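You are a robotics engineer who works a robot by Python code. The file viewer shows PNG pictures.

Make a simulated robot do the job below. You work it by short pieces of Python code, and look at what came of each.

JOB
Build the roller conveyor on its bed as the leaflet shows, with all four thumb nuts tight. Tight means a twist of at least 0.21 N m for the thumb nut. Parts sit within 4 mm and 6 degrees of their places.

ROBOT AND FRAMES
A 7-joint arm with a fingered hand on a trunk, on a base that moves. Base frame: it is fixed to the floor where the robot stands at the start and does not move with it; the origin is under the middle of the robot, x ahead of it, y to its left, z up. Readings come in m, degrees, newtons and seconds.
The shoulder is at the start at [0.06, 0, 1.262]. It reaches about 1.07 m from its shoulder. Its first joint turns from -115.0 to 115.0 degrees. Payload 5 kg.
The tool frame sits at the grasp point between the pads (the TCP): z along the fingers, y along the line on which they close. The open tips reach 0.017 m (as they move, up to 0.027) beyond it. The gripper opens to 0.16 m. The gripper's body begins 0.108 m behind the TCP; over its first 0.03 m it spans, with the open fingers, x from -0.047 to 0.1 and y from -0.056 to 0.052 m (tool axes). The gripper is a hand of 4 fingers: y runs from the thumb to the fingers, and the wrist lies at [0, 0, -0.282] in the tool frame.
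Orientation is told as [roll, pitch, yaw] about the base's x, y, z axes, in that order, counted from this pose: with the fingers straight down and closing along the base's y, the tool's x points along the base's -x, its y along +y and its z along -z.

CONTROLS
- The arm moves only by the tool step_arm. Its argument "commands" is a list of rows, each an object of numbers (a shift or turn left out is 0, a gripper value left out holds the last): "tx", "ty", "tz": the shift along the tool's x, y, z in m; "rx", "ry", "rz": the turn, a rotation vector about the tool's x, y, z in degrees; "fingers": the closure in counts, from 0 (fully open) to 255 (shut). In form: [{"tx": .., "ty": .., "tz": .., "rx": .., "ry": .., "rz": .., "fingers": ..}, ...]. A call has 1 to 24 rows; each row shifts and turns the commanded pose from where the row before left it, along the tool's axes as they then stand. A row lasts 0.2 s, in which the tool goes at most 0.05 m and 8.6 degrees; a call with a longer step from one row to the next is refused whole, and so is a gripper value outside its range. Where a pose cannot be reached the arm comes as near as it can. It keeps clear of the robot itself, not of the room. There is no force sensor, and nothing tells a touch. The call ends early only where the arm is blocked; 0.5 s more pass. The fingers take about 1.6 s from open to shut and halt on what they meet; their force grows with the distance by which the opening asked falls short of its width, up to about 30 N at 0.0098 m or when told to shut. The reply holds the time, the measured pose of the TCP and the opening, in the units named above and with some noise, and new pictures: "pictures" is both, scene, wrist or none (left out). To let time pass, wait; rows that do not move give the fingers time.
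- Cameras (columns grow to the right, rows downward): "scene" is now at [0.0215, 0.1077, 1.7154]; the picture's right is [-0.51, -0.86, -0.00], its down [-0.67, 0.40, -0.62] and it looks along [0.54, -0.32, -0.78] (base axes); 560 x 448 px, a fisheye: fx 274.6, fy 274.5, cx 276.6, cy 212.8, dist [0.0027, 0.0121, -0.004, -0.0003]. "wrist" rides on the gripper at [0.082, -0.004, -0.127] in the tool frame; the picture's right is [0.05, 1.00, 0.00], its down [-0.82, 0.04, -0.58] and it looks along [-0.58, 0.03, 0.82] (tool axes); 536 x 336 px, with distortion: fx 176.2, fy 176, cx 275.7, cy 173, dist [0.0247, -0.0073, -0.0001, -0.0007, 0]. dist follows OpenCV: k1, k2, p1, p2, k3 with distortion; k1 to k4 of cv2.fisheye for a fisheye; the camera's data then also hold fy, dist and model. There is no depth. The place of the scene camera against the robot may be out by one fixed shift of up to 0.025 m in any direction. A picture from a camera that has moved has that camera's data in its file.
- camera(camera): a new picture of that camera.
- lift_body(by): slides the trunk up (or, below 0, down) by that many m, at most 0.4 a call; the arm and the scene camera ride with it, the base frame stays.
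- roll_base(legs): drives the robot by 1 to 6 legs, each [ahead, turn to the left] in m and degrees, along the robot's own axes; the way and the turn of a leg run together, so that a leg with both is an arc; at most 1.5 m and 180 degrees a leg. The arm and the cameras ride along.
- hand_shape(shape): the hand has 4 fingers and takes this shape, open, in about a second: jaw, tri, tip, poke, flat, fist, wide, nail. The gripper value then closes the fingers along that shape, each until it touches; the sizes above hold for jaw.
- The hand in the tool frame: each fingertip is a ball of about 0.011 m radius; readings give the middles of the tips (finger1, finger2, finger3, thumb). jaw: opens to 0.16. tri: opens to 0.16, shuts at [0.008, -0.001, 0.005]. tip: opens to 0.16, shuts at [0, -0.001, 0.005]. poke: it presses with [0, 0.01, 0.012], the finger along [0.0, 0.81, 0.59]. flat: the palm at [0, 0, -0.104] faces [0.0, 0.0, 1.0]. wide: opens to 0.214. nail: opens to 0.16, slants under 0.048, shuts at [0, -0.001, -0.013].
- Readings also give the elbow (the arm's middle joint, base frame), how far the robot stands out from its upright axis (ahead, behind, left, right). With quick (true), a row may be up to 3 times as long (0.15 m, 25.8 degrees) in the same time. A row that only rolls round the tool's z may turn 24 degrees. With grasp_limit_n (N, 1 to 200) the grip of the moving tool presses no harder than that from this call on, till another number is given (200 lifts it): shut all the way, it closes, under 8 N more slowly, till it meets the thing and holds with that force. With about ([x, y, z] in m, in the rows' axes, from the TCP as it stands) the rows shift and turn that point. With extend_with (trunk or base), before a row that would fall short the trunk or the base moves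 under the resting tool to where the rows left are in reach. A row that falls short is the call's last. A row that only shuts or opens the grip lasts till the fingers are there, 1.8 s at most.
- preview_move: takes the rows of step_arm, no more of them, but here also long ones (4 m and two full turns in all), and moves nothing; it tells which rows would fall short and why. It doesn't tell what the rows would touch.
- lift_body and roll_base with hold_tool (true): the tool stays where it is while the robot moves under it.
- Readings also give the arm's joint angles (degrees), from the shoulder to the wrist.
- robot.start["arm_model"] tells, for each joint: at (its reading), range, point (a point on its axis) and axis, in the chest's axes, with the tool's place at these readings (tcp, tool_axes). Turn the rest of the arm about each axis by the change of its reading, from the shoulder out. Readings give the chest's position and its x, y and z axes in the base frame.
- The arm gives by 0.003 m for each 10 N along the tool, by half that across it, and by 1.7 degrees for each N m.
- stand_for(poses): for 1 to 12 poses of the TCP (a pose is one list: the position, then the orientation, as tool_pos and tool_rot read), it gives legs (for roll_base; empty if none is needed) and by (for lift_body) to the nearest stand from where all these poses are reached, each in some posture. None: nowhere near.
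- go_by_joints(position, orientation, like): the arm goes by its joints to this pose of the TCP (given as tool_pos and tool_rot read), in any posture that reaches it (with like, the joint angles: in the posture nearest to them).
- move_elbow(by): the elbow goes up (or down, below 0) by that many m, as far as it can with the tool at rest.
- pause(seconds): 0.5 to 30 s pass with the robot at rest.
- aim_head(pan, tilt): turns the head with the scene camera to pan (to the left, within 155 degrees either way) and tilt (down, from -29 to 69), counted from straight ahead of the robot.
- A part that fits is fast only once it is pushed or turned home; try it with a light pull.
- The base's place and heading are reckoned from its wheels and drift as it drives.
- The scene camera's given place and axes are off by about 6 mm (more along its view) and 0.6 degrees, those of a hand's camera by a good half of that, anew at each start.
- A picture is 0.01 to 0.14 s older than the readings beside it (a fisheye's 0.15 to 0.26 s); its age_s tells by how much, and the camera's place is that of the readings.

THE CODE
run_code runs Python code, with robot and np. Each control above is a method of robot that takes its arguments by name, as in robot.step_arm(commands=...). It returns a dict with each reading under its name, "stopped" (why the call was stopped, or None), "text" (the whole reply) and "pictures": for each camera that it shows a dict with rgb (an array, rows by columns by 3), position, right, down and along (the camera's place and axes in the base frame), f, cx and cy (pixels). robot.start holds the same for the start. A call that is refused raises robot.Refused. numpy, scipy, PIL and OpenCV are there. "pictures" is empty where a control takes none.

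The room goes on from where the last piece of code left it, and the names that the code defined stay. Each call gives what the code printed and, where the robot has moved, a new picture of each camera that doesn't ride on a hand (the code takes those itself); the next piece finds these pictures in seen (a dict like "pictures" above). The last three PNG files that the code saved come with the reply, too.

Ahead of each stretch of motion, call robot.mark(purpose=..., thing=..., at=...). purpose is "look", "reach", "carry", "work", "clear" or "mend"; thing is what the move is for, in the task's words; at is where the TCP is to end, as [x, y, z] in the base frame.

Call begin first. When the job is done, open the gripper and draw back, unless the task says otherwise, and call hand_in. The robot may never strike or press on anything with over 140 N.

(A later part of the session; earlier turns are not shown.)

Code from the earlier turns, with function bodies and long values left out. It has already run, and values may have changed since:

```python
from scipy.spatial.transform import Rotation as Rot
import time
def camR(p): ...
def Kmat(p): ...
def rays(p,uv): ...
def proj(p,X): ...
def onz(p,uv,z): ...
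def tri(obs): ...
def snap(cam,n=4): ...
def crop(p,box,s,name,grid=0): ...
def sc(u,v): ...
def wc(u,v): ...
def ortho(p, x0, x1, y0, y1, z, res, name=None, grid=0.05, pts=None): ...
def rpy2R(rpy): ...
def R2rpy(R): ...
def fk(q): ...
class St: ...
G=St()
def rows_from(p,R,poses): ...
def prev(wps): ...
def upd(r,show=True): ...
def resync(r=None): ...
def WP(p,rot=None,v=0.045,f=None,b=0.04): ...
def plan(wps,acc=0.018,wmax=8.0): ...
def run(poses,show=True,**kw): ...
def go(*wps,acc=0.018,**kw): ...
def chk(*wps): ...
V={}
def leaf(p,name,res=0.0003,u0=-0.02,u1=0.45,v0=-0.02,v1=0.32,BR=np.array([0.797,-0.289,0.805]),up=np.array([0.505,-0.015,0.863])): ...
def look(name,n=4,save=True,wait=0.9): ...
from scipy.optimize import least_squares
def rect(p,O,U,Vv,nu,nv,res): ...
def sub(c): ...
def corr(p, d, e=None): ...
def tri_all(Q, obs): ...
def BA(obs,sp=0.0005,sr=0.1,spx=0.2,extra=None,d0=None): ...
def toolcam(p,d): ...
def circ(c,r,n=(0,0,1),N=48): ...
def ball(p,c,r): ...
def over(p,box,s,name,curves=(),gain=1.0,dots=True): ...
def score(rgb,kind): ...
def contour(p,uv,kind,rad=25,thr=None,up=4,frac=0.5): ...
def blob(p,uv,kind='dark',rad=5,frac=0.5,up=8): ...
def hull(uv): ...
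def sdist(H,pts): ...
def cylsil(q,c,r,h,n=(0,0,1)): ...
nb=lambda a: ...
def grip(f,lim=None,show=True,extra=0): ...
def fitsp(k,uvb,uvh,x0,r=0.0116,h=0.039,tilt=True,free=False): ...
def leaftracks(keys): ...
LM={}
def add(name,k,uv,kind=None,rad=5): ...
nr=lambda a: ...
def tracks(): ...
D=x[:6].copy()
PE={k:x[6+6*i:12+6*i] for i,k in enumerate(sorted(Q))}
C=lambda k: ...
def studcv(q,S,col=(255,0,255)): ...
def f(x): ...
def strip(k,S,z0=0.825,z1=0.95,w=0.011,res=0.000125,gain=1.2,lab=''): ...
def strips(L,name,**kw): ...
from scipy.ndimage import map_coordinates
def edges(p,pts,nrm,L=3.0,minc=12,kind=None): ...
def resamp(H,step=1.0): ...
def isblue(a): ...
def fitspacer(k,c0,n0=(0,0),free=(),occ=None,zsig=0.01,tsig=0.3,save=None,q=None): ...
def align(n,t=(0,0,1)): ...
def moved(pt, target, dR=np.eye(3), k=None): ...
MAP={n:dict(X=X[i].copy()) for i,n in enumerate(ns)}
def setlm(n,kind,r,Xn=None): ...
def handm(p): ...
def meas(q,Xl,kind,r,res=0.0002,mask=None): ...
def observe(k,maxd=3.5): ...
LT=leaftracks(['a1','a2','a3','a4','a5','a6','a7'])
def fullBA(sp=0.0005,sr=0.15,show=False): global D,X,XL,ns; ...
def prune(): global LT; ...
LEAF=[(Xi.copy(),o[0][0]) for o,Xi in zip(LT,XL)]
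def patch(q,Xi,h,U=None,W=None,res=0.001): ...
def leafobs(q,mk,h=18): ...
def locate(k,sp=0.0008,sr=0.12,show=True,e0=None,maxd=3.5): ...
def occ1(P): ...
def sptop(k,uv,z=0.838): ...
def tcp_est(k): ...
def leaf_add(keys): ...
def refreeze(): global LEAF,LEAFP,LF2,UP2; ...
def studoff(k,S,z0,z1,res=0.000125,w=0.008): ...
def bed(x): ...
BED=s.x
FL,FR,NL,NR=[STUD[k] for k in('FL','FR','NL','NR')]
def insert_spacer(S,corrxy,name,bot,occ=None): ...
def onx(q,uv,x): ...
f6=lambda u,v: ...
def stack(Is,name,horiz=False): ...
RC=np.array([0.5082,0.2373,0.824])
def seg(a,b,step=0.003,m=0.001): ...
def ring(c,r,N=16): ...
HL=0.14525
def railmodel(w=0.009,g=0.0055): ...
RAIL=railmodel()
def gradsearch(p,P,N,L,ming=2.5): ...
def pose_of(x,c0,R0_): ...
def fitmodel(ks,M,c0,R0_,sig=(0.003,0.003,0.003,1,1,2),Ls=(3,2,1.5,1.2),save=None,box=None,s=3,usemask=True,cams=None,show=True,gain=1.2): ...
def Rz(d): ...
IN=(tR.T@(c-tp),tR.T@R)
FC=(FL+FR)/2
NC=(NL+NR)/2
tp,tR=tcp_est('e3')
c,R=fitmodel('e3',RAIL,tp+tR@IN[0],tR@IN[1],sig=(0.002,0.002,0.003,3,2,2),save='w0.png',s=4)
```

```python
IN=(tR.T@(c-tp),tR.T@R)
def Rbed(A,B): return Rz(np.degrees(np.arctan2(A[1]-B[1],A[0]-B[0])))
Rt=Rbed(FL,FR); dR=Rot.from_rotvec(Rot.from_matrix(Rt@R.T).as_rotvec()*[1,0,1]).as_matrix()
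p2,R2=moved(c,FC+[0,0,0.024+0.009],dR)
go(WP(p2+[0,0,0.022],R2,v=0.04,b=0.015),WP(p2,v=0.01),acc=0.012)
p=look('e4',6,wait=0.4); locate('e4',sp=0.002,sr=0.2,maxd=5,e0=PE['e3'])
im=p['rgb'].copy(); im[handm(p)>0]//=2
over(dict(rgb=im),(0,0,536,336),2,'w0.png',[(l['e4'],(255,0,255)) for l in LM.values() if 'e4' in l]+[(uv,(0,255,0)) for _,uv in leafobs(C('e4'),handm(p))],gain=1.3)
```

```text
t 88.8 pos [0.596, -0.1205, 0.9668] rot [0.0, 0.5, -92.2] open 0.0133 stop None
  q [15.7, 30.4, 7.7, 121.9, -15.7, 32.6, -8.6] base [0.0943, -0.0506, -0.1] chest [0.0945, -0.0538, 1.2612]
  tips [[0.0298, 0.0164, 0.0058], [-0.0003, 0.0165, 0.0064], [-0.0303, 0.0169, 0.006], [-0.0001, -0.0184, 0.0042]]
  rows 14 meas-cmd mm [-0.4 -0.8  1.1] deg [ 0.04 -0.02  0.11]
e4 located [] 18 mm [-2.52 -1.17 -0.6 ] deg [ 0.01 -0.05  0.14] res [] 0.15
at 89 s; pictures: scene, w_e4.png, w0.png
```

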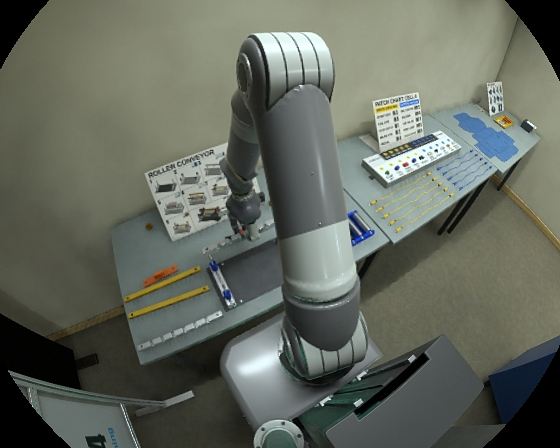

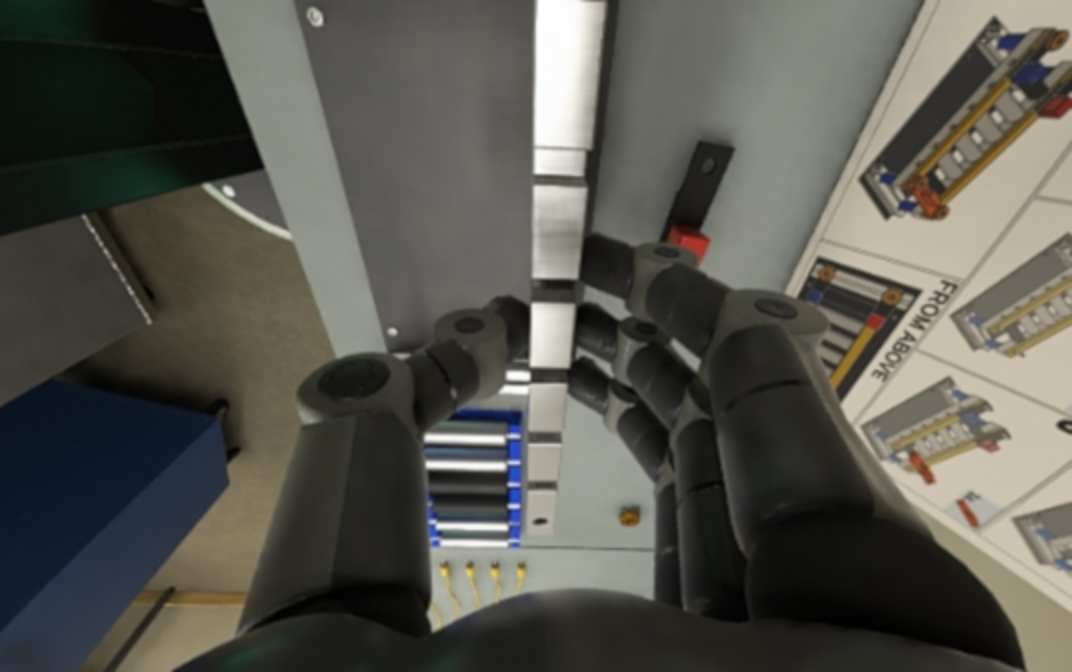

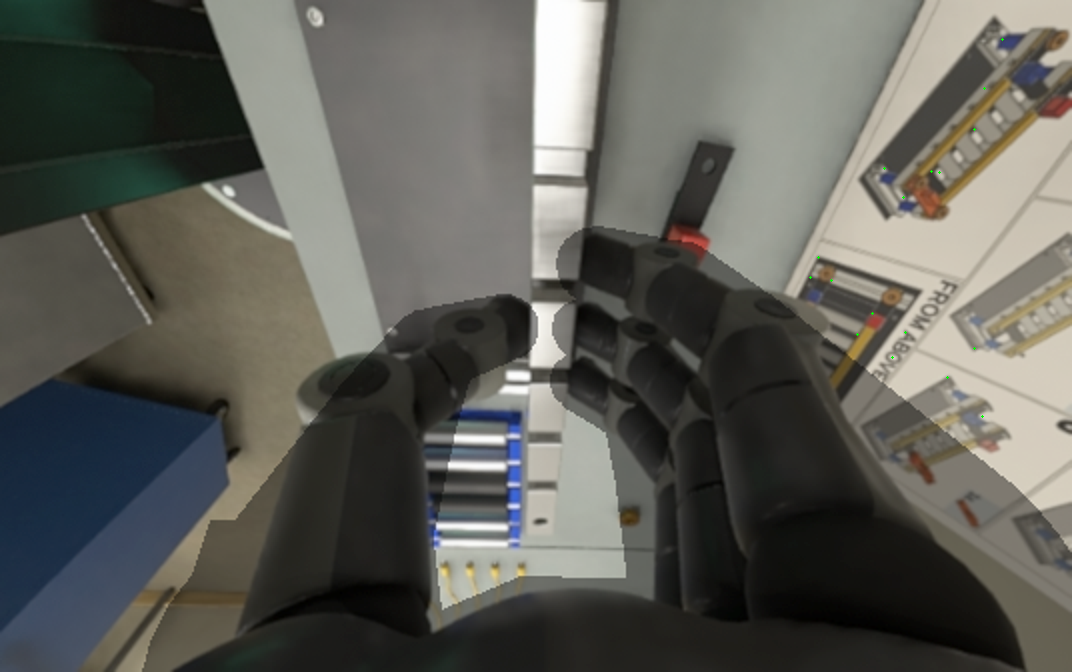

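```python
def force(k,names,maxd=4):
    q=C(k)
    for n in names:
        L=MAP[n]; m=meas(q,L['X'],L['kind'],L['r'])
        if m is None:
            uv=proj(q,L['X'])[0]
            if L['kind']=='light': m=(blob(V[k],uv,'light',6 if uv[1]<40 else 4)[0],)
            else: print('  no',k,n); continue
        d=m[0]-proj(q,L['X'])[0]; print('  ',k,n,np.round(d,2))
        if np.linalg.norm(d)<maxd: LM.setdefault(n,{})[k]=m[0]
force('e4',['sNL','sNR','nC']); force('e3',['nD','eR','nA','nB']); force('e1',['eL']); locate('b6')
for n in LM:
    for k in ('c5','c6','c8','c9','d5','d6','e2'): LM[n].pop(k,None)
for k in('c4','c7','c10','d4'): LM['r2R'].pop(k,None)
LM['r1R']={}; LM['r1L']={}; MAP['r1R']['on']=False; MAP['r1L']['on']=False
def leaf_add(keys,tol=0.8,nomask=False):
    for k in keys:
        q=C(k); lo=leafobs(q,handm(V[k])); cnt=0
        for Xi,uv in lo:
            j=int(np.argmin([np.linalg.norm(Xi-a) for a,_ in LEAF]))
            if k not in dict(LT[j]) and np.linalg.norm(proj(q,Xi)[0]-uv)<tol: LT[j].append((k,uv)); cnt+=1
        print(k,'leaf',cnt)
leaf_add(['c7','d4','e1','e3','e4','b6'],1.5)
scr=('sFR','sFL','sNR','sNL'); old={n:MAP[n]['X'].copy() for n in scr}
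t0=time.time(); fullBA(sp=0.0008,sr=0.1,show=True); print(time.time()-t0); refreeze()
print({n:(MAP[n]['X']-old[n])*1e3 for n in old})
```

```text
e4 sNL [-0.19  0.72]
   e4 sNR [-0.35  0.19]
   e4 nC [-0.45 -0.14]
  no e3 nD
   e3 eR [-0.07  0.06]
  no e3 nA
   e3 nB [-1.12 -0.2 ]
   e1 eL [0.02 0.01]
b6 located ['nA'] 6 mm [-0.13 -0.19  0.76] deg [-0.   -0.08 -0.01] res [0.08] 0.08
c7 leaf 18
d4 leaf 18
e1 leaf 0
e3 leaf 1
e4 leaf 17
b6 leaf 6
mount mm [-0.1375 -1.1629  1.7647] +- [0.4615 0.9674 1.1519] deg [-0.2338  0.1384  0.0869] +- [0.0538 0.0532 0.0603] rms px 0.08411997676249414 med 0.04011207057871502
   a1 [-0.22  0.29 -0.04] [0.02 0.02 0.04]
   a11 [ 0.17 -0.38  0.85] [ 0.06 -0.05 -0.04]
   a14 [-0.18 -0.91 -0.26] [-0.06  0.07 -0.  ]
   a2 [-0.03 -0.13 -0.63] [ 0.05 -0.04 -0.14]
   a3 [0.54 0.02 0.27] [ 0. -0. -0.]
   a4 [-0.29  0.45 -0.79] [ 0.04  0.03 -0.02]
   a5 [-0.64 -0.74  1.44] [ 0.02 -0.    0.01]
   a6 [ 0.31 -0.15 -0.31] [-0.12 -0.03  0.03]
   a7 [0.61 1.41 0.47] [ 0.06  0.   -0.02]
   b4 [ 0.17 -0.16  0.77] [ 0.03 -0.01 -0.11]
   b6 [ 0.24 -0.06  0.71] [ 0.01 -0.07 -0.01]
   c10 [ 0.21 -1.14  0.27] [-0.03 -0.02 -0.  ]
   c4 [ 0.46 -0.2   0.26] [ 0.01 -0.02  0.08]
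   c7 [-1.04  1.62 -0.34] [0.04 0.01 0.03]
   d4 [-0.04 -0.39  0.04] [-0.01  0.   -0.11]
   d7 [ 0.14  0.03 -0.98] [-0.07 -0.02 -0.01]
   e1 [-0.37 -0.19 -1.23] [0.01 0.07 0.01]
   e3 [0.13 0.67 0.43] [-0.05 -0.01  0.2 ]
   e4 [ 0.1  -0.51 -0.36] [ 0.01 -0.01  0.05]
   w0 [ 0.03  0.21 -0.35] [0.02 0.04 0.04]
   w1 [-0.31  0.25 -0.24] [ 0.05  0.09 -0.04]
sFR [ 0.6131 -0.2292  0.8057] {'w0': [-0.02, -0.03], 'a1': [-0.04, 0.05], 'a6': [-0.05, 0.09], 'a7': [-0.13, 0.04], 'a11': [-0.05, -0.02], 'a14': [-0.02, -0.03], 'b4': [0.04, 0.04], 'c4': [0.01, -0.16], 'c7': [0.04, -0.03], 'c10': [-0.0, -0.01], 'd4': [-0.2, -0.17], 'd7': [0.22, 0.12], 'e3': [0.09, -0.06]}
sFL [ 0.6224 -0.0096  0.8048] {'a1': [-0.06, 0.05], 'a6': [0.03, -0.11], 'a7': [0.14, -0.06], 'a11': [0.03, 0.04], 'a14': [-0.14, 0.08], 'c10': [0.02, -0.03]}
sNR [ 0.4469 -0.2225  0.8055] {'w0': [-0.03, 0.05], 'w1': [0.12, 0.06], 'c4': [-0.11, 0.0], 'c7': [0.03, -0.03], 'd4': [0.09, 0.06], 'd7': [-0.03, -0.11], 'e3': [-0.23, 0.11], 'e4': [0.26, -0.01]}
y1R [0.5585 0.0939 0.8132] {'a1': [0.03, -0.17], 'a6': [0.02, -0.01], 'a7': [0.04, 0.04], 'a11': [-0.09, 0.0], 'a14': [0.01, -0.01], 'b4': [0.07, 0.07], 'e1': [0.02, -0.0]}
eR [0.6966 0.1686 0.8054] {'a4': [0.03, 0.01], 'a5': [-0.01, 0.01], 'e3': [-0.04, 0.02]}
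nA [ 0.7815 -0.3187  0.8106] {'w0': [-0.0, -0.02], 'w1': [-0.1, -0.01], 'a1': [-0.06, -0.05], 'a6': [0.08, 0.08], 'a2': [0.16, -0.35], 'a7': [0.09, 0.14], 'a11': [-0.05, 0.07], 'c4': [0.07, 0.1], 'c7': [-0.1, 0.23], 'd4': [-0.17, 0.02], 'b6': [-0.02, 0.03]}
nB [ 0.7098 -0.3585  0.8107] {'w0': [0.08, -0.03], 'w1': [0.04, -0.09], 'a1': [-0.01, -0.3], 'a6': [-0.17, -0.09], 'a7': [-0.14, -0.03], 'a11': [-0.06, -0.0], 'c4': [0.01, 0.06], 'd7': [-0.07, 0.06], 'e3': [0.84, 0.14]}
nC [ 0.7175 -0.542   0.8104] {'w0': [0.08, 0.02], 'w1': [0.04, -0.07], 'a1': [-0.06, -0.14], 'b4': [-0.1, -0.08], 'e4': [0.29, 0.12]}
nD [0.9449 0.2059 0.8111] {'a4': [0.06, -0.01], 'a5': [-0.05, 0.01]}
sp0 [0.7677 0.1351 0.8395] {'a3': [0.01, -0.02], 'a4': [-0.0, 0.01]}
y2R [0.6467 0.0907 0.813 ] {'a1': [-0.06, -0.09], 'c4': [0.02, -0.0], 'c7': [-0.05, -0.02], 'c10': [0.0, 0.01], 'a14': [0.04, 0.03]}
eL [0.6912 0.2903 0.8053] {'a1': [-0.02, 0.05], 'a4': [-0.04, -0.06], 'a5': [0.07, -0.04], 'a11': [-0.2, 0.11], 'a7': [0.3, 0.09], 'a6': [-0.19, 0.01], 'e1': [-0.07, 0.01], 'e3': [-0.06, -0.1]}
y1L [0.5876 0.3811 0.8142] {'a6': [-0.03, 0.03], 'a7': [-0.03, 0.01], 'a11': [0.06, -0.04]}
y2L [0.6582 0.3789 0.8145] {'a6': [-0.05, -0.01], 'a7': [-0.02, 0.04], 'a11': [0.08, -0.03]}
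r2R [0.5034 0.0906 0.8249] {'a6': [-0.03, -0.08], 'a7': [0.04, 0.05], 'e1': [0.02, -0.0]}
sNL [ 0.4563 -0.0026  0.805 ] {'c4': [-0.02, 0.05], 'c7': [0.14, -0.1], 'c10': [-0.08, 0.01], 'd4': [-0.02, 0.08], 'd7': [-0.12, 0.01], 'e4': [-0.06, -0.07]}
21.23625874519348
{'sFR': array([ 1.1591, -0.6498,  0.3244]), 'sFL': array([ 1.2278, -0.8223,  0.572 ]), 'sNR': array([ 1.2549, -0.4651,  0.7819]), 'sNL': array([ 1.3522, -1.0056,  0.5202])}
at 89 s; pictures: none, as the robot has not moved
```

```python
LM['nB'].pop('e3',None)
g0=np.array([0.0012,-0.0007,0.0005]); STUD=dict(FL=FL+g0,FR=FR+g0,NL=NL+g0,NR=NR+g0)
OB={'FL':[('a1',0.86,0.905),('a14',0.89,0.93),('b4',0.885,0.905),('c4',0.885,0.905),('c7',0.89,0.93),('e3',0.89,0.93)],'FR':[('a6',0.845,0.905),('a7',0.845,0.875),('c4',0.885,0.93),('c7',0.885,0.93),('d4',0.89,0.93),('b6',0.89,0.93)],'NL':[('c10',0.885,0.91),('d4',0.885,0.925),('e3',0.885,0.92)],'NR':[('c4',0.845,0.885),('c7',0.84,0.875),('d7',0.89,0.93)]}
def fitstuds():
    global BED,STUD,FL,FR,NL,NR,FC,NC
    rowsA=[]
    for s_,l in OB.items():
        for k,z0,z1 in l:
            o,lat,qual=studoff(k,STUD[s_],z0,z1); rowsA.append((s_,lat,o+lat@STUD[s_],0.0002,k,qual))
    s=least_squares(lambda x:[(lat@bed(x)[n]-v)/w for n,lat,v,w,k,ql in rowsA],[0.533,-0.115,-0.04,0.122,0.29],loss='soft_l1',x_scale=0.001)
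    print(s.x,[(r[0],r[4],round(r[5],1),round(float(f)*0.2,2)) for r,f in zip(rowsA,s.fun)]); BED=s.x; STUD=bed(BED)
    for v in STUD.values(): v[2]=0.9362
    FL,FR,NL,NR=[STUD[k] for k in('FL','FR','NL','NR')]; FC=(FL+FR)/2; NC=(NL+NR)/2; print(STUD)
fitstuds()
def holes(c,R,th): return c+R@np.array([HL,0,-th]),c+R@np.array([-HL,0,-th])
for k in('e2','e3','e4'):
    if k=='e2': locate('e2',e0=PE['e1'])
    tp,tR=tcp_est(k)
    c,R=fitmodel(k,RAIL,tp+tR@(IN[0]+[0,-0.001,0]),tR@IN[1],sig=(0.002,0.002,0.003,3,0.5,2),save='w0.png',s=4); print('  in tool',tR.T@(c-tp),np.degrees(Rot.from_matrix(R@(tR@np.diag([1,-1,-1])).T).as_rotvec()))
a,b=holes(c,R,0.024); print('L',(a-FL)*1e3,'R',(b-FR)*1e3)
S=snap('scene',8); over(S,(190,205,300,275),12,'s0.png',gain=1.2)
```

```text
[ 0.5346 -0.1157 -0.0419  0.1221  0.2903] [('FL', 'a1', np.float32(1.9), 0.02), ('FL', 'a14', np.float32(7.9), 0.09), ('FL', 'b4', np.float32(2.6), 0.15), ('FL', 'c4', np.float32(2.9), -0.22), ('FL', 'c7', np.float32(3.9), -0.47), ('FL', 'e3', np.float32(2.5), 0.49), ('FR', 'a6', np.float32(6.5), 0.13), ('FR', 'a7', np.float32(5.7), 0.05), ('FR', 'c4', np.float32(6.4), -0.22), ('FR', 'c7', np.float32(6.6), -0.1), ('FR', 'd4', np.float32(4.1), -0.19), ('FR', 'b6', np.float32(14.0), 0.01), ('NL', 'c10', np.float32(6.4), 0.2), ('NL', 'd4', np.float32(3.7), -0.01), ('NL', 'e3', np.float32(1.1), -3.38), ('NR', 'c4', np.float32(2.9), 0.09), ('NR', 'c7', np.float32(3.6), 0.21), ('NR', 'd7', np.float32(6.0), 0.28)]
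{'FL': array([0.6017, 0.0268, 0.9362]), 'FR': array([ 0.5896, -0.2633,  0.9362]), 'NL': array([0.4797, 0.0319, 0.9362]), 'NR': array([ 0.4676, -0.2582,  0.9362])}
e2 located [] 0 mm [-0.37 -0.19 -1.23] deg [0.01 0.07 0.01] res [] 0.0
['e2'] c [0.5078 0.2354 0.8229] dmm [-0.22 -1.3   0.13] ddeg [ 0.21 -0.    0.34] sd [0.05 0.19 0.39] [0.15 0.49 0.03] n 151 med px 0.19
  in tool [ 0.0003  0.0003 -0.0034] [-0.1166 -0.3578  0.3545]
['e3'] c [0.5296 0.2248 0.9875] dmm [ 0.06 -1.14  0.08] ddeg [ 0.   -0.01 -0.  ] sd [0.06 0.16 0.41] [0.18 0.49 0.04] n 145 med px 0.19
  in tool [ 0.0005  0.0006 -0.0033] [-0.3234 -0.3648  0.0155]
['e4'] c [ 0.5966 -0.1191  0.9676] dmm [ 0.1  -1.16 -0.87] ddeg [-0.15  0.13  0.02] sd [0.06 0.17 0.47] [0.21 0.49 0.04] n 147 med px 0.26
  in tool [ 0.0005  0.0006 -0.0024] [-0.4698 -0.2262  0.0354]
L [ 0.5121 -0.7122  7.3361] R [ 1.6217 -0.9746  7.4579]
at 89 s; pictures: w0.png, s0.png
```

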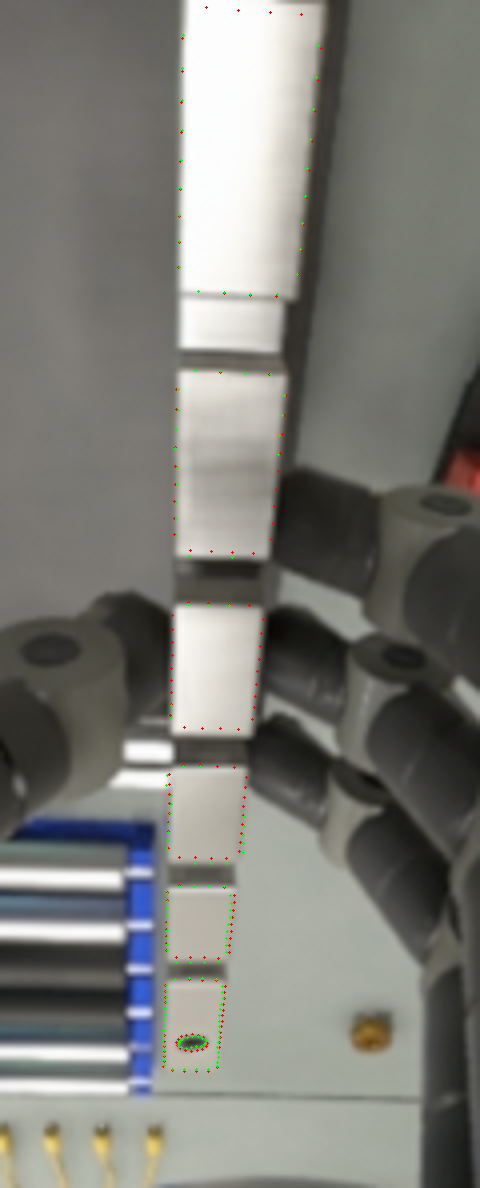

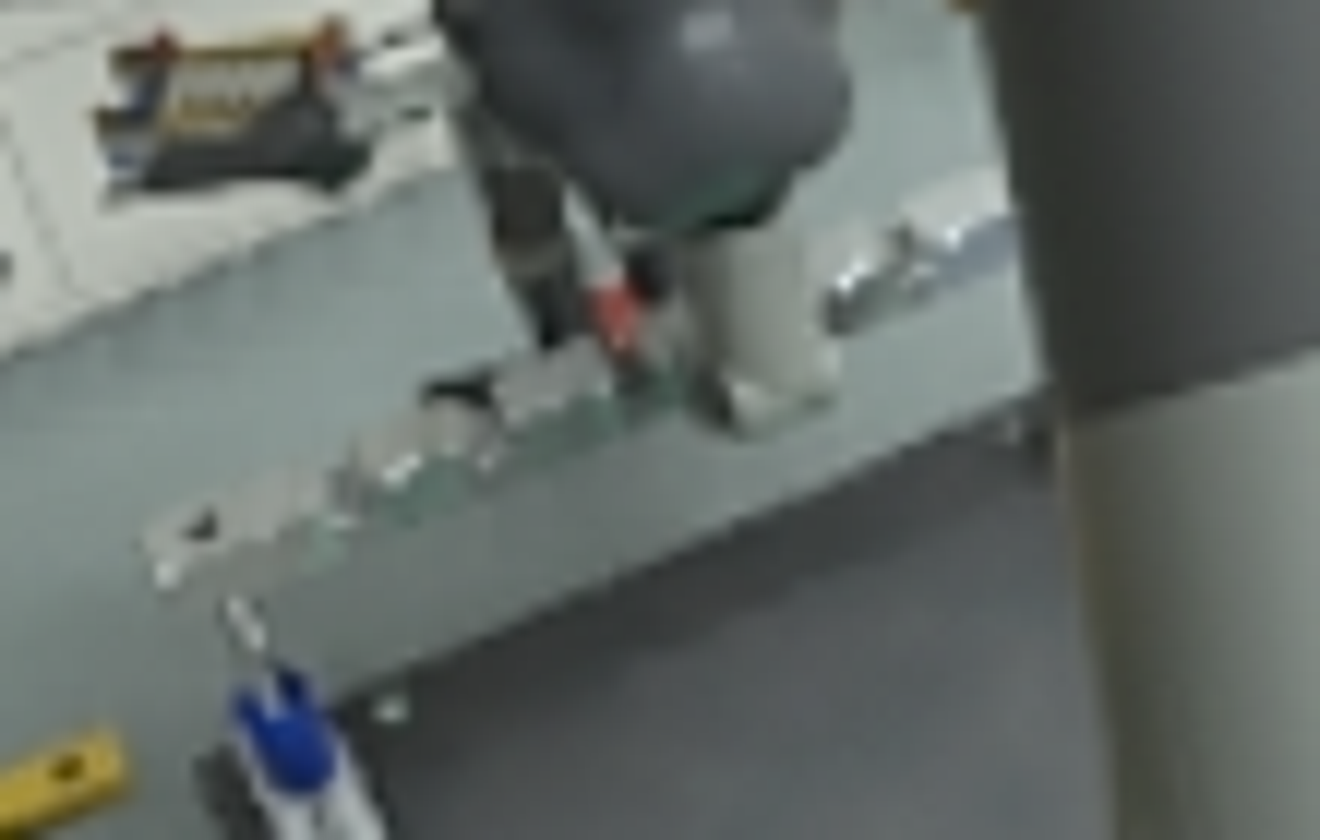

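```python
IN=(tR.T@(c-tp),tR.T@R)
def corr_pose(c,R,A,B,th,dz,hl=None):
    hl=hl or HL; a,b=c+R@np.array([hl,0,-th]),c+R@np.array([-hl,0,-th]); m=(a+b)/2
    yaw=np.arctan2(*(A-B)[[1,0]])-np.arctan2(*(a-b)[[1,0]]); yaw=(yaw+np.pi)%(2*np.pi)-np.pi
    return moved(m,(A+B)/2+[0,0,dz],Rz(np.degrees(yaw)))
def railcheck(k,A,B,M=None,th=0.024,names=(),save='w0.png',sig=(0.002,0.002,0.003,3,0.5,2),hl=None,e0=None):
    hl=hl or HL; M=RAIL if M is None else M
    p=look(k,4,save=False,wait=0.3); locate2(k,names,e0=e0); tp,tR=tcp_est(k)
    c,R=fitmodel(k,M,tp+tR@IN[0],tR@IN[1],sig=sig,save=save,s=4)
    a,b=c+R@np.array([hl,0,-th]),c+R@np.array([-hl,0,-th]); print('true-cmd',np.round((tp-G.p)*1e3,2),'A',np.round((a-A)*1e3,2),'B',np.round((b-B)*1e3,2))
    return c,R,tp,tR
def locate2(k,names=(),sp=0.001,sr=0.12,e0=None):
    PE[k]=np.zeros(6) if e0 is None else np.array(e0,float); e00=PE[k].copy(); got=observe(k,3.5); q=C(k)
    for n in names:
        if n in got: continue
        L=MAP[n]; uv=proj(q,L['X'])[0]; m=meas(q,L['X'],L['kind'],L['r'])
        if m is None and L['kind']=='light' and 6<uv[0]<530 and 6<uv[1]<330: m=(blob(V[k],uv,'light',6 if uv[1]<60 else 4)[0],)
        if m is not None and np.linalg.norm(m[0]-uv)<2.5: LM.setdefault(n,{})[k]=m[0]; got.append(n)
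    lo=leafobs(q,handm(V[k]))
    Xs=np.array([MAP[n]['X'] for n in got]+[a for a,b in lo]).reshape(-1,3); U=np.array([LM[n][k] for n in got]+[b for a,b in lo]).reshape(-1,2)
    w=np.r_[[0.12 if MAP[n]['kind']!='gold' else 0.25 for n in got],[0.1*max(1,np.sqrt(len(lo)/4))]*len(lo)][:,None]
    def f(e):
        r=((proj(corr(V[k],D,e),Xs)-U)/w).ravel() if len(Xs) else np.zeros(0)
        return np.r_[r/np.sqrt(np.sqrt(1+(r/2)**2)),(e-e00)[:3]/sp,(e-e00)[3:]/np.radians(sr)]
    s=least_squares(f,e00,x_scale=0.001); PE[k]=s.x; r=proj(C(k),Xs)-U if len(Xs) else np.zeros((1,2))
    print(k,'located',got,len(lo),'mm',np.round(s.x[:3]*1e3,2),'deg',np.round(np.degrees(s.x[3:]),2),'res',np.round(np.linalg.norm(r,axis=1)[:len(got)],2),round(float(np.median(np.linalg.norm(r,axis=1))),2))
p2,R2=corr_pose(c,R,FL,FR,0.024,0.004)
go(WP(p2,R2,v=0.004,b=0),WP(p2-[0,0,0.008],v=0.003))
c,R,tp,tR=railcheck('e5',FL,FR,names=['sNL','sNR','nC'])
S=snap('scene',8); over(S,(190,205,300,275),12,'s0.png',gain=1.2)
```

```text
t 89.9 pos [0.595, -0.1194, 0.9563] rot [0.0, 0.5, -92.3] open 0.0134 stop None
  q [15.3, 31.7, 7.4, 122.0, -15.6, 31.0, -7.8] base [0.0943, -0.0506, -0.1] chest [0.0944, -0.0537, 1.2613]
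  tips [[0.0298, 0.0164, 0.0058], [-0.0003, 0.0165, 0.0064], [-0.0303, 0.0169, 0.006], [-0.0001, -0.0184, 0.0042]]
  rows 4 meas-cmd mm [-0.3 -0.5  2. ] deg [ 0.04 -0.02  0.23]
e5 located ['sNL', 'sNR', 'nC'] 15 mm [ 0.04 -0.4  -0.58] deg [-0.01  0.06  0.03] res [0.06 0.14 0.25] 0.18
['e5'] c [ 0.595  -0.119   0.9572] dmm [-0.12 -0.31 -0.3 ] ddeg [0.95 0.1  0.04] sd [0.06 0.17 0.46] [0.19 0.49 0.04] n 140 med px 0.22
true-cmd [-0.86 -0.21  0.76] A [-0.91 -0.26 -0.7 ] B [-0.27 -0.47 -5.33]
at 90 s; pictures: scene, w0.png, s0.png
```

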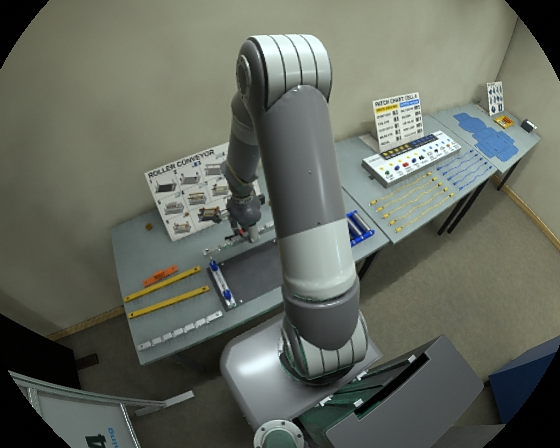

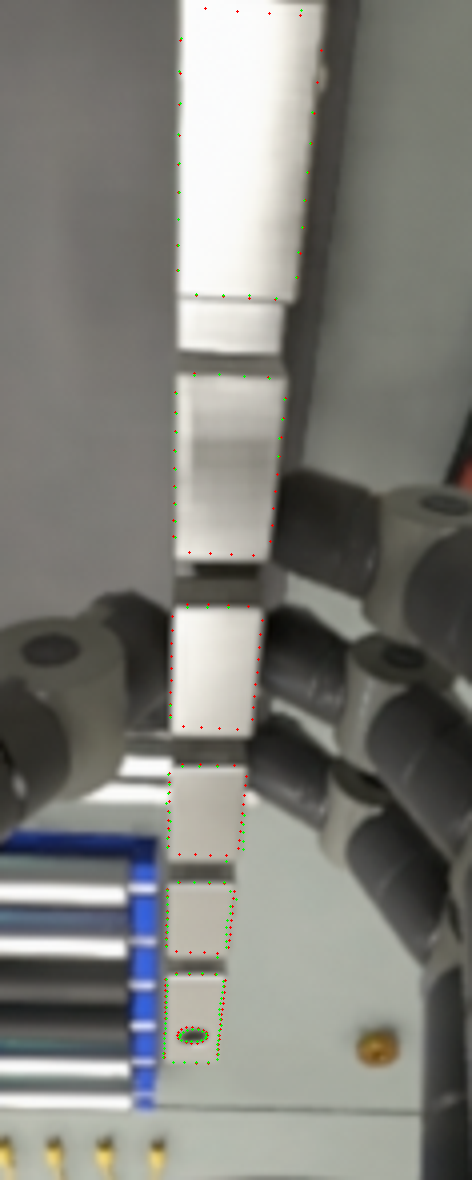

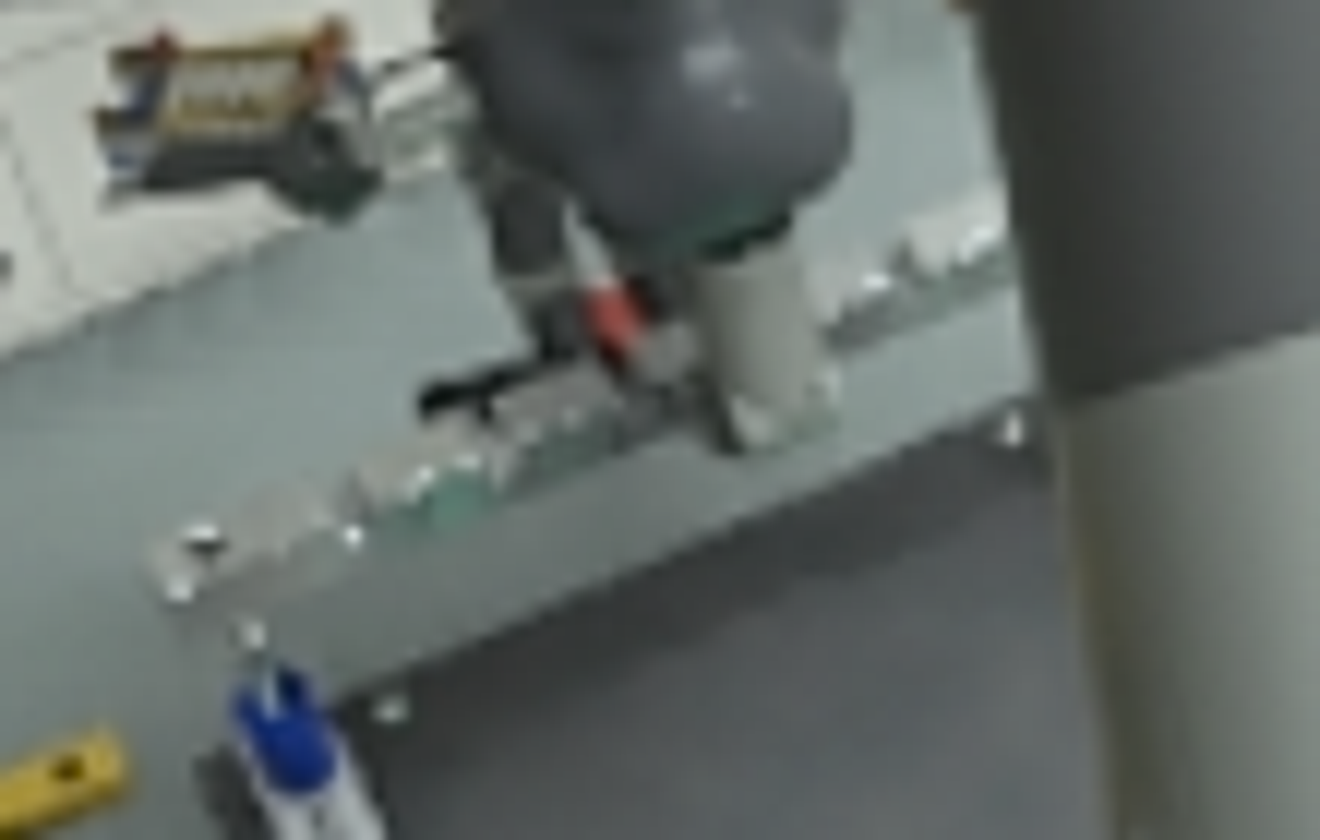

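```python
IN=(tR.T@(c-tp),tR.T@R)
a,b=holes(c,R,0.024)
p2,R2=moved(b,b+[0.0003,0.0003,0],Rz(-0.26))
go(WP(p2,R2,v=0.002,b=0),WP(p2-[0,0,0.004],v=0.003))
c,R,tp,tR=railcheck('e6',FL,FR,names=['sNL','sNR','nC'])
```

```text
t 91.0 pos [0.5971, -0.1192, 0.9506] rot [0.0, 0.4, -92.8] open 0.0134 stop None
  q [14.9, 32.5, 7.0, 121.8, -15.5, 30.3, -6.9] base [0.0943, -0.0506, -0.1] chest [0.0943, -0.0539, 1.2612]
  tips [[0.0298, 0.0164, 0.0058], [-0.0003, 0.0165, 0.0064], [-0.0303, 0.0169, 0.006], [-0.0001, -0.0184, 0.0042]]
  rows 3 meas-cmd mm [ 0.8 -0.6  0.3] deg [-0.06 -0.02 -0.01]
e6 located ['sNL', 'sNR', 'nC'] 15 mm [ 1.06 -0.16  0.18] deg [ 0.04 -0.01  0.03] res [0.08 0.25 0.23] 0.17
['e6'] c [ 0.5959 -0.1183  0.952 ] dmm [0.09 0.18 0.36] ddeg [-0.67  0.13  0.14] sd [0.06 0.18 0.49] [0.2  0.49 0.04] n 143 med px 0.27
true-cmd [-1.03 -0.01 -0.74] A [ 0.9   0.07 -7.62] B [-0.36 -0.09 -8.69]
at 91 s; pictures: scene, w0.png
```

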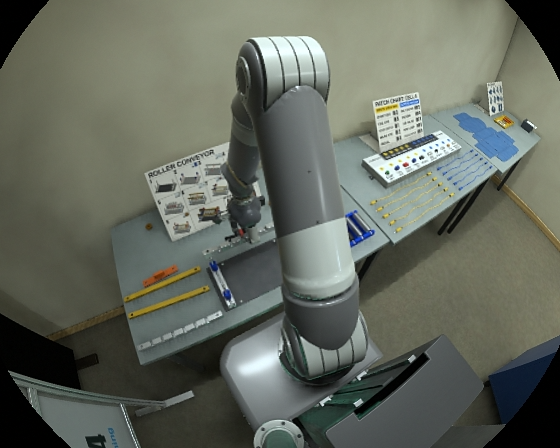

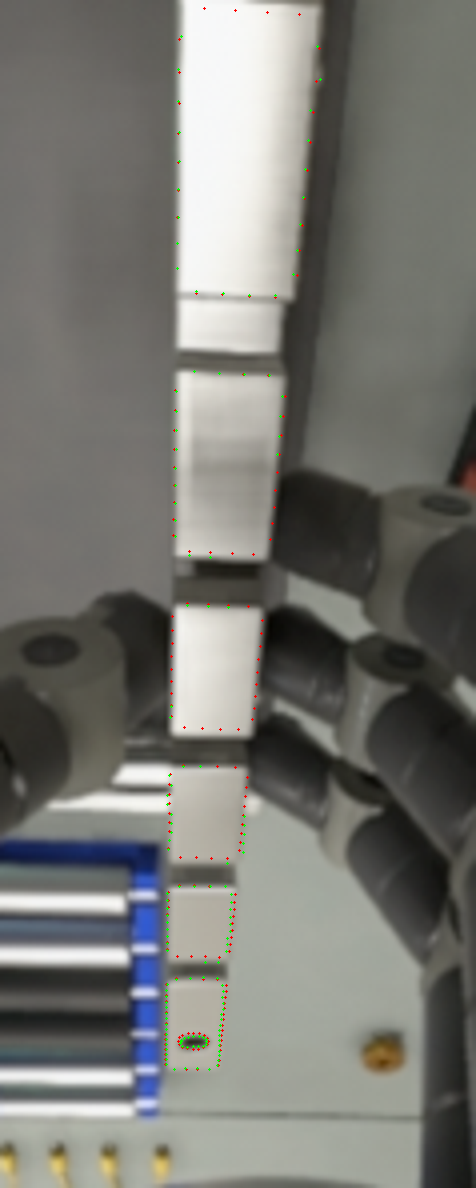

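```python
IN=(tR.T@(c-tp),tR.T@R)
go(WP(G.p+[0,0,0.8735+0.024-c[2]],v=0.012))
c,R,tp,tR=railcheck('e7',FL,FR,names=['sNR','nC'],save=None)
robot.mark(purpose='clear',thing='notched rail',at=[0.58,-0.11,0.98])
grip(196)
IN=(tR.T@(c-tp),tR.T@R)
c,R,tp,tR=railcheck('e8',FL,FR,names=['sNR','nC']); RAILF=(c,R)
```

```text
t 92.3 pos [0.5974, -0.1194, 0.8953] rot [0.0, 0.4, -92.7] open 0.0135 stop None
  q [13.5, 39.8, 5.3, 120.6, -14.8, 23.1, -4.1] base [0.0943, -0.0506, -0.1] chest [0.0948, -0.0537, 1.2613]
  tips [[0.0298, 0.0164, 0.0058], [-0.0003, 0.0165, 0.0064], [-0.0303, 0.0169, 0.006], [-0.0001, -0.0184, 0.0042]]
  rows 5 meas-cmd mm [ 1.1 -0.8 -0.5] deg [-0.06 -0.02  0.09]
e7 located [] 7 mm [ 0.1   0.26 -0.22] deg [0.04 0.02 0.03] res [] 0.13
['e7'] c [ 0.5968 -0.1185  0.8974] dmm [ 0.    0.11 -0.13] ddeg [-0.98  0.12 -0.06] sd [0.06 0.15 0.43] [0.19 0.49 0.04] n 139 med px 0.2
true-cmd [-0.07 -0.25 -0.7 ] A [  1.67  -0.5  -64.94] B [  0.62  -0.64 -60.63]
t 93.5 pos [0.595, -0.1194, 0.8954] rot [0.0, 0.4, -92.8] open 0.0361 stop None
  q [13.5, 39.8, 5.4, 120.6, -14.7, 23.0, -4.1] base [0.0943, -0.0506, -0.1] chest [0.0943, -0.0534, 1.2613]
  tips [[0.0296, 0.0281, 0.0058], [-0.0005, 0.029, 0.0065], [-0.0299, 0.0292, 0.0056], [-0.0002, -0.0316, 0.0039]]
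e8 located ['sNR'] 6 mm [-0.84  2.02 -0.02] deg [-0.05  0.02 -0.2 ] res [0.16] 0.25
['e8'] c [ 0.5947 -0.1172  0.8979] dmm [ 0.01 -0.66 -0.12] ddeg [-0.02  0.05  0.16] sd [0.06 0.17 0.39] [0.18 0.49 0.04] n 172 med px 0.22
true-cmd [-2.2   1.73 -0.1 ] A [ -0.25   0.79 -64.52] B [ -1.75   0.67 -60.12]
at 93 s; pictures: scene, w0.png
```

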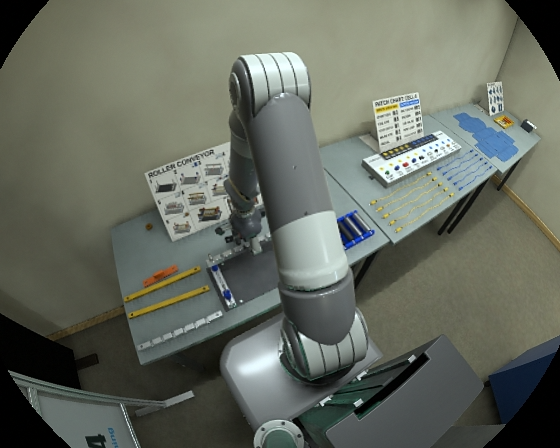

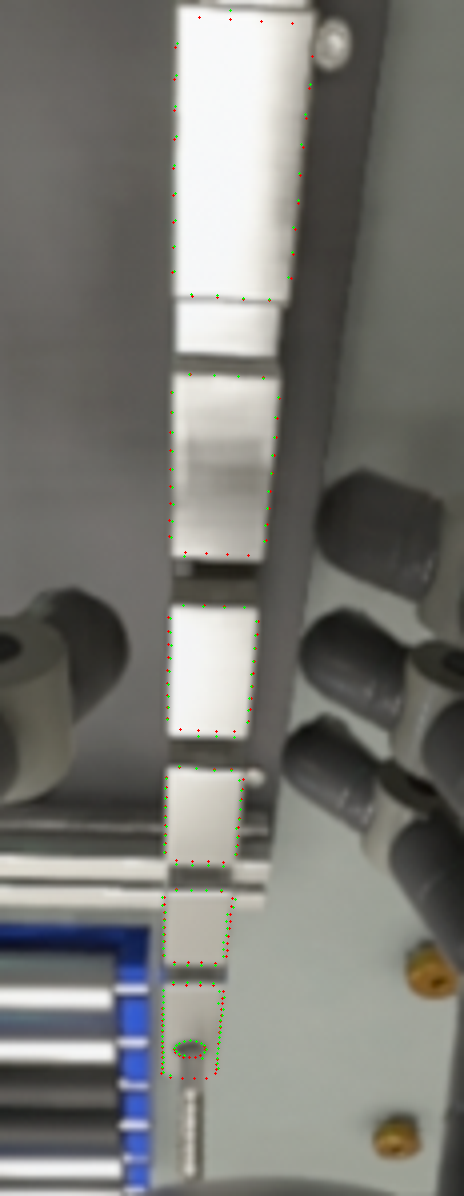

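```python
c1,R1=fitmodel(['e1','e3'],RAIL,[0.4497,0.239,0.825],Rz(87.64),sig=(0.003,0.003,0.001,0.1,0.1,1))
for k in('e1','e2'): print(k,(tcp_est(k)[0]-V[k]['cp'])*1e3)
yaw=np.degrees(np.arctan2(R1[1,0],R1[0,0]))-180; Rg=rpy2R([0,0,yaw]); print(yaw)
pg=c1-Rg@np.array([0.0005,0.0003,-0.0035])+[0,0,0.001]
robot.mark(purpose='reach',thing='notched rail',at=pg.tolist())
go(WP([0.59,-0.115,0.985],b=0.04),WP([pg[0]+0.01,pg[1]-0.03,0.985],Rg,b=0.06),WP(pg+[0,0,0.05],b=0.02),WP(pg,v=0.018))
p=look('f1',4,wait=0.3); locate2('f1'); tp,tR=tcp_est('f1')
c,R=fitmodel('f1',RAIL,c1,R1,sig=(0.003,0.003,0.001,0.3,0.3,1),save='w0.png',s=3); print('in tool',tR.T@(c-tp),np.degrees(Rot.from_matrix(R@(tR@np.diag([1,-1,-1])).T).as_rotvec()))
```

```text
['e1', 'e3'] c [0.4496 0.2376 0.824 ] dmm [-0.05 -1.37 -0.98] ddeg [-0.04 -0.03 -0.17] sd [0.11 0.1  0.31] [0.09 0.1  0.05] n 259 med px 0.19
e1 [ 0.114   0.7619 -1.15  ]
e2 [-1.8385  1.0418 -3.068 ]
-92.53439653996614
t 97.3 pos [0.4488, 0.2361, 0.8203] rot [0.1, -0.2, -92.6] open 0.0367 stop None
  q [-42.7, 49.0, 1.9, 122.6, -12.7, 10.1, 54.1] base [0.0943, -0.0506, -0.1] chest [0.0943, -0.0533, 1.2613]
  tips [[0.0299, 0.0292, 0.0061], [-0.0005, 0.029, 0.0065], [-0.0299, 0.0292, 0.0056], [-0.0002, -0.0316, 0.0039]]
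  rows 17 meas-cmd mm [-0.5 -1.  -1.2] deg [-0.2  -0.09 -0.07]
f1 located ['eR'] 0 mm [ 0.16  0.37 -0.12] deg [0.02 0.   0.03] res [0.01] 0.01
['f1'] c [0.4494 0.2371 0.8236] dmm [-0.2  -0.53 -0.4 ] ddeg [-0.3   0.03  0.07] sd [0.05 0.14 0.29] [0.12 0.3  0.04] n 183 med px 0.27
in tool [-0.0004  0.0013 -0.003 ] [-0.0465 -0.0295  0.169 ]
at 97 s; pictures: scene, w_f1.png, w0.png
```

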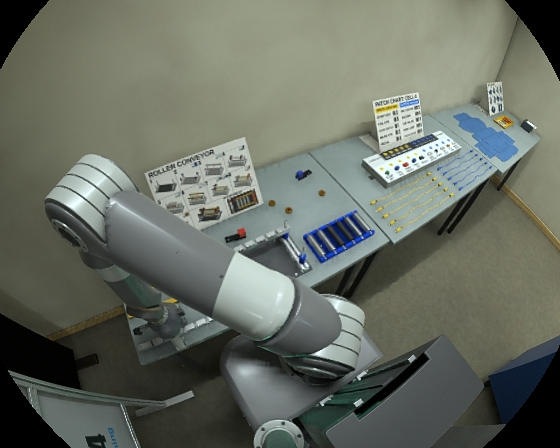

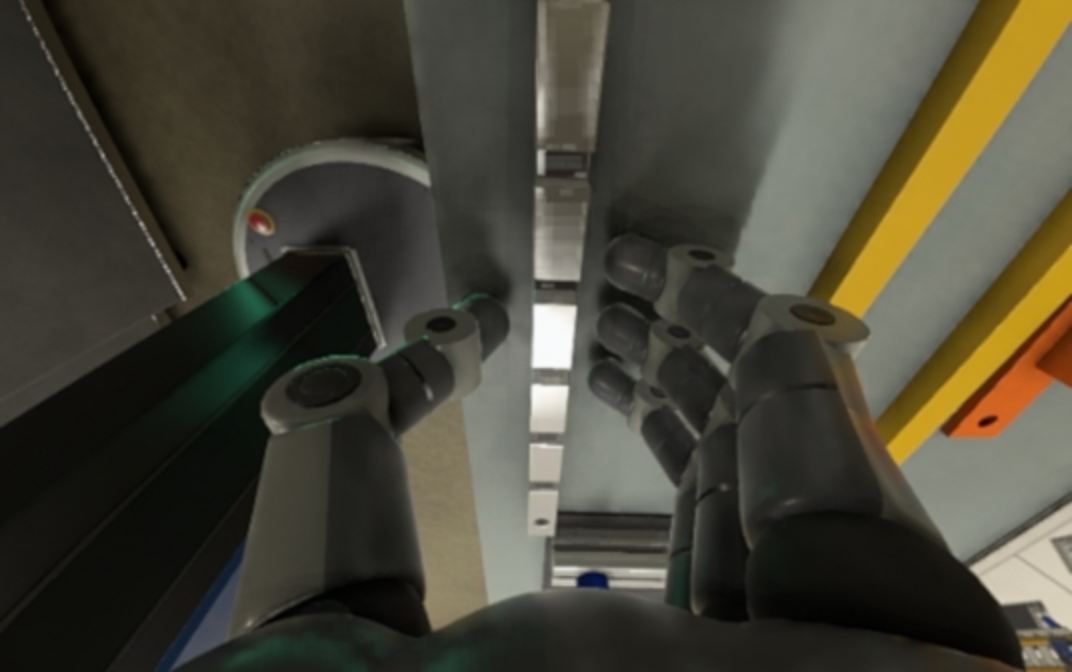

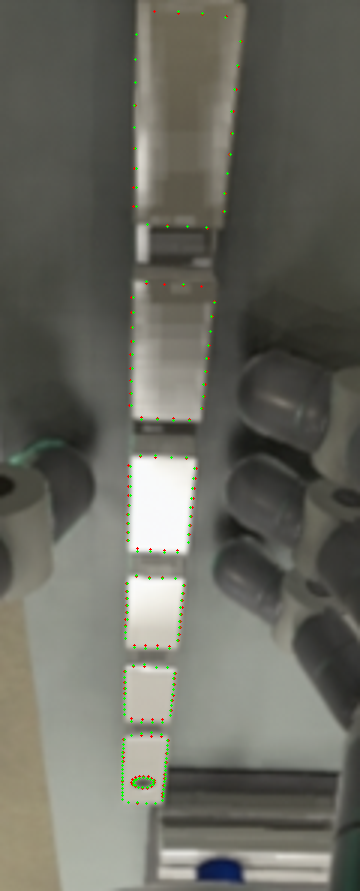

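```python
grip(255,20,show=False); r=upd(robot.pause(seconds=0.8))
p=look('f2',4,save=False,wait=0.2); PE['f2']=PE['f1'].copy(); tp,tR=tcp_est('f2')
c,R=fitmodel('f2',RAIL,c,R,sig=(0.003,0.003,0.001,1,0.3,1)); IN=(tR.T@(c-tp),tR.T@R); print(IN[0])
robot.mark(purpose='carry',thing='notched rail',at=[NC[0],NC[1],0.893])
p2,R2=corr_pose(c,R,NL,NR,0.024,0.008)
W=[WP(G.p+[0,0,0.04],v=0.025,b=0.02),WP([G.p[0]+0.02,G.p[1],0.992],v=0.04,b=0.025),WP(p2+[0,0,0.024],R2,v=0.04,b=0.015),WP(p2,v=0.01)]
chk(*W); go(*W,acc=0.014)
c,R,tp,tR=railcheck('f3',NL,NR,names=['sFL','sFR','nC','nB','nA'])
crop(V['f3'],(0,0,536,336),2,'w1.png')
```

```text
t 99.6 pos [0.4489, 0.2363, 0.8198] rot [0.1, -0.2, -92.6] open 0.0151 stop None
  q [-42.9, 49.0, 1.8, 122.7, -12.6, 9.9, 54.2] base [0.0943, -0.0506, -0.1] chest [0.0944, -0.0532, 1.2613]
  tips [[0.03, 0.0167, 0.0049], [-0.0004, 0.0168, 0.0063], [-0.0302, 0.018, 0.0055], [0.0004, -0.0181, 0.0022]]
['f2'] c [0.4497 0.2371 0.8237] dmm [0.23 0.04 0.13] ddeg [ 0.01  0.03 -0.04] sd [0.06 0.16 0.34] [0.14 0.3  0.04] n 154 med px 0.2
[-0.0005  0.0014 -0.0037]
17 rows: every row is in reach
fingertips at the last pose, as now bent (base frame): [[0.491, -0.084, 0.96], [0.49, -0.114, 0.96], [0.49, -0.144, 0.96], [0.455, -0.112, 0.963]]
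t 103.7 pos [0.4729, -0.1136, 0.9672] rot [0.1, -0.2, -92.6] open 0.0151 stop None
  q [14.6, 20.4, 4.3, 142.5, -10.8, 19.9, -7.5] base [0.0943, -0.0506, -0.1] chest [0.0929, -0.0534, 1.263]
  tips [[0.03, 0.0167, 0.0049], [-0.0004, 0.0168, 0.0063], [-0.0298, 0.0171, 0.0065], [0.0004, -0.0181, 0.0022]]
  rows 18 meas-cmd mm [-0.4 -0.6  1.2] deg [-0.2  -0.09 -0.16]
f3 located ['sFL', 'sNL', 'sFR'] 11 mm [-0.79  0.72 -0.88] deg [ 0.02 -0.11  0.04] res [0.15 0.03 1.98] 0.11
['f3'] c [ 0.4735 -0.1127  0.9679] dmm [ 0.39 -0.5  -1.56] ddeg [-0.8   0.07 -0.14] sd [0.06 0.2  0.45] [0.18 0.49 0.04] n 143 med px 0.19
true-cmd [-1.58  1.34 -0.2 ] A [0.61 0.03 4.72] B [-0.89 -0.06 10.63]
at 104 s; pictures: scene, w0.png, w1.png
```

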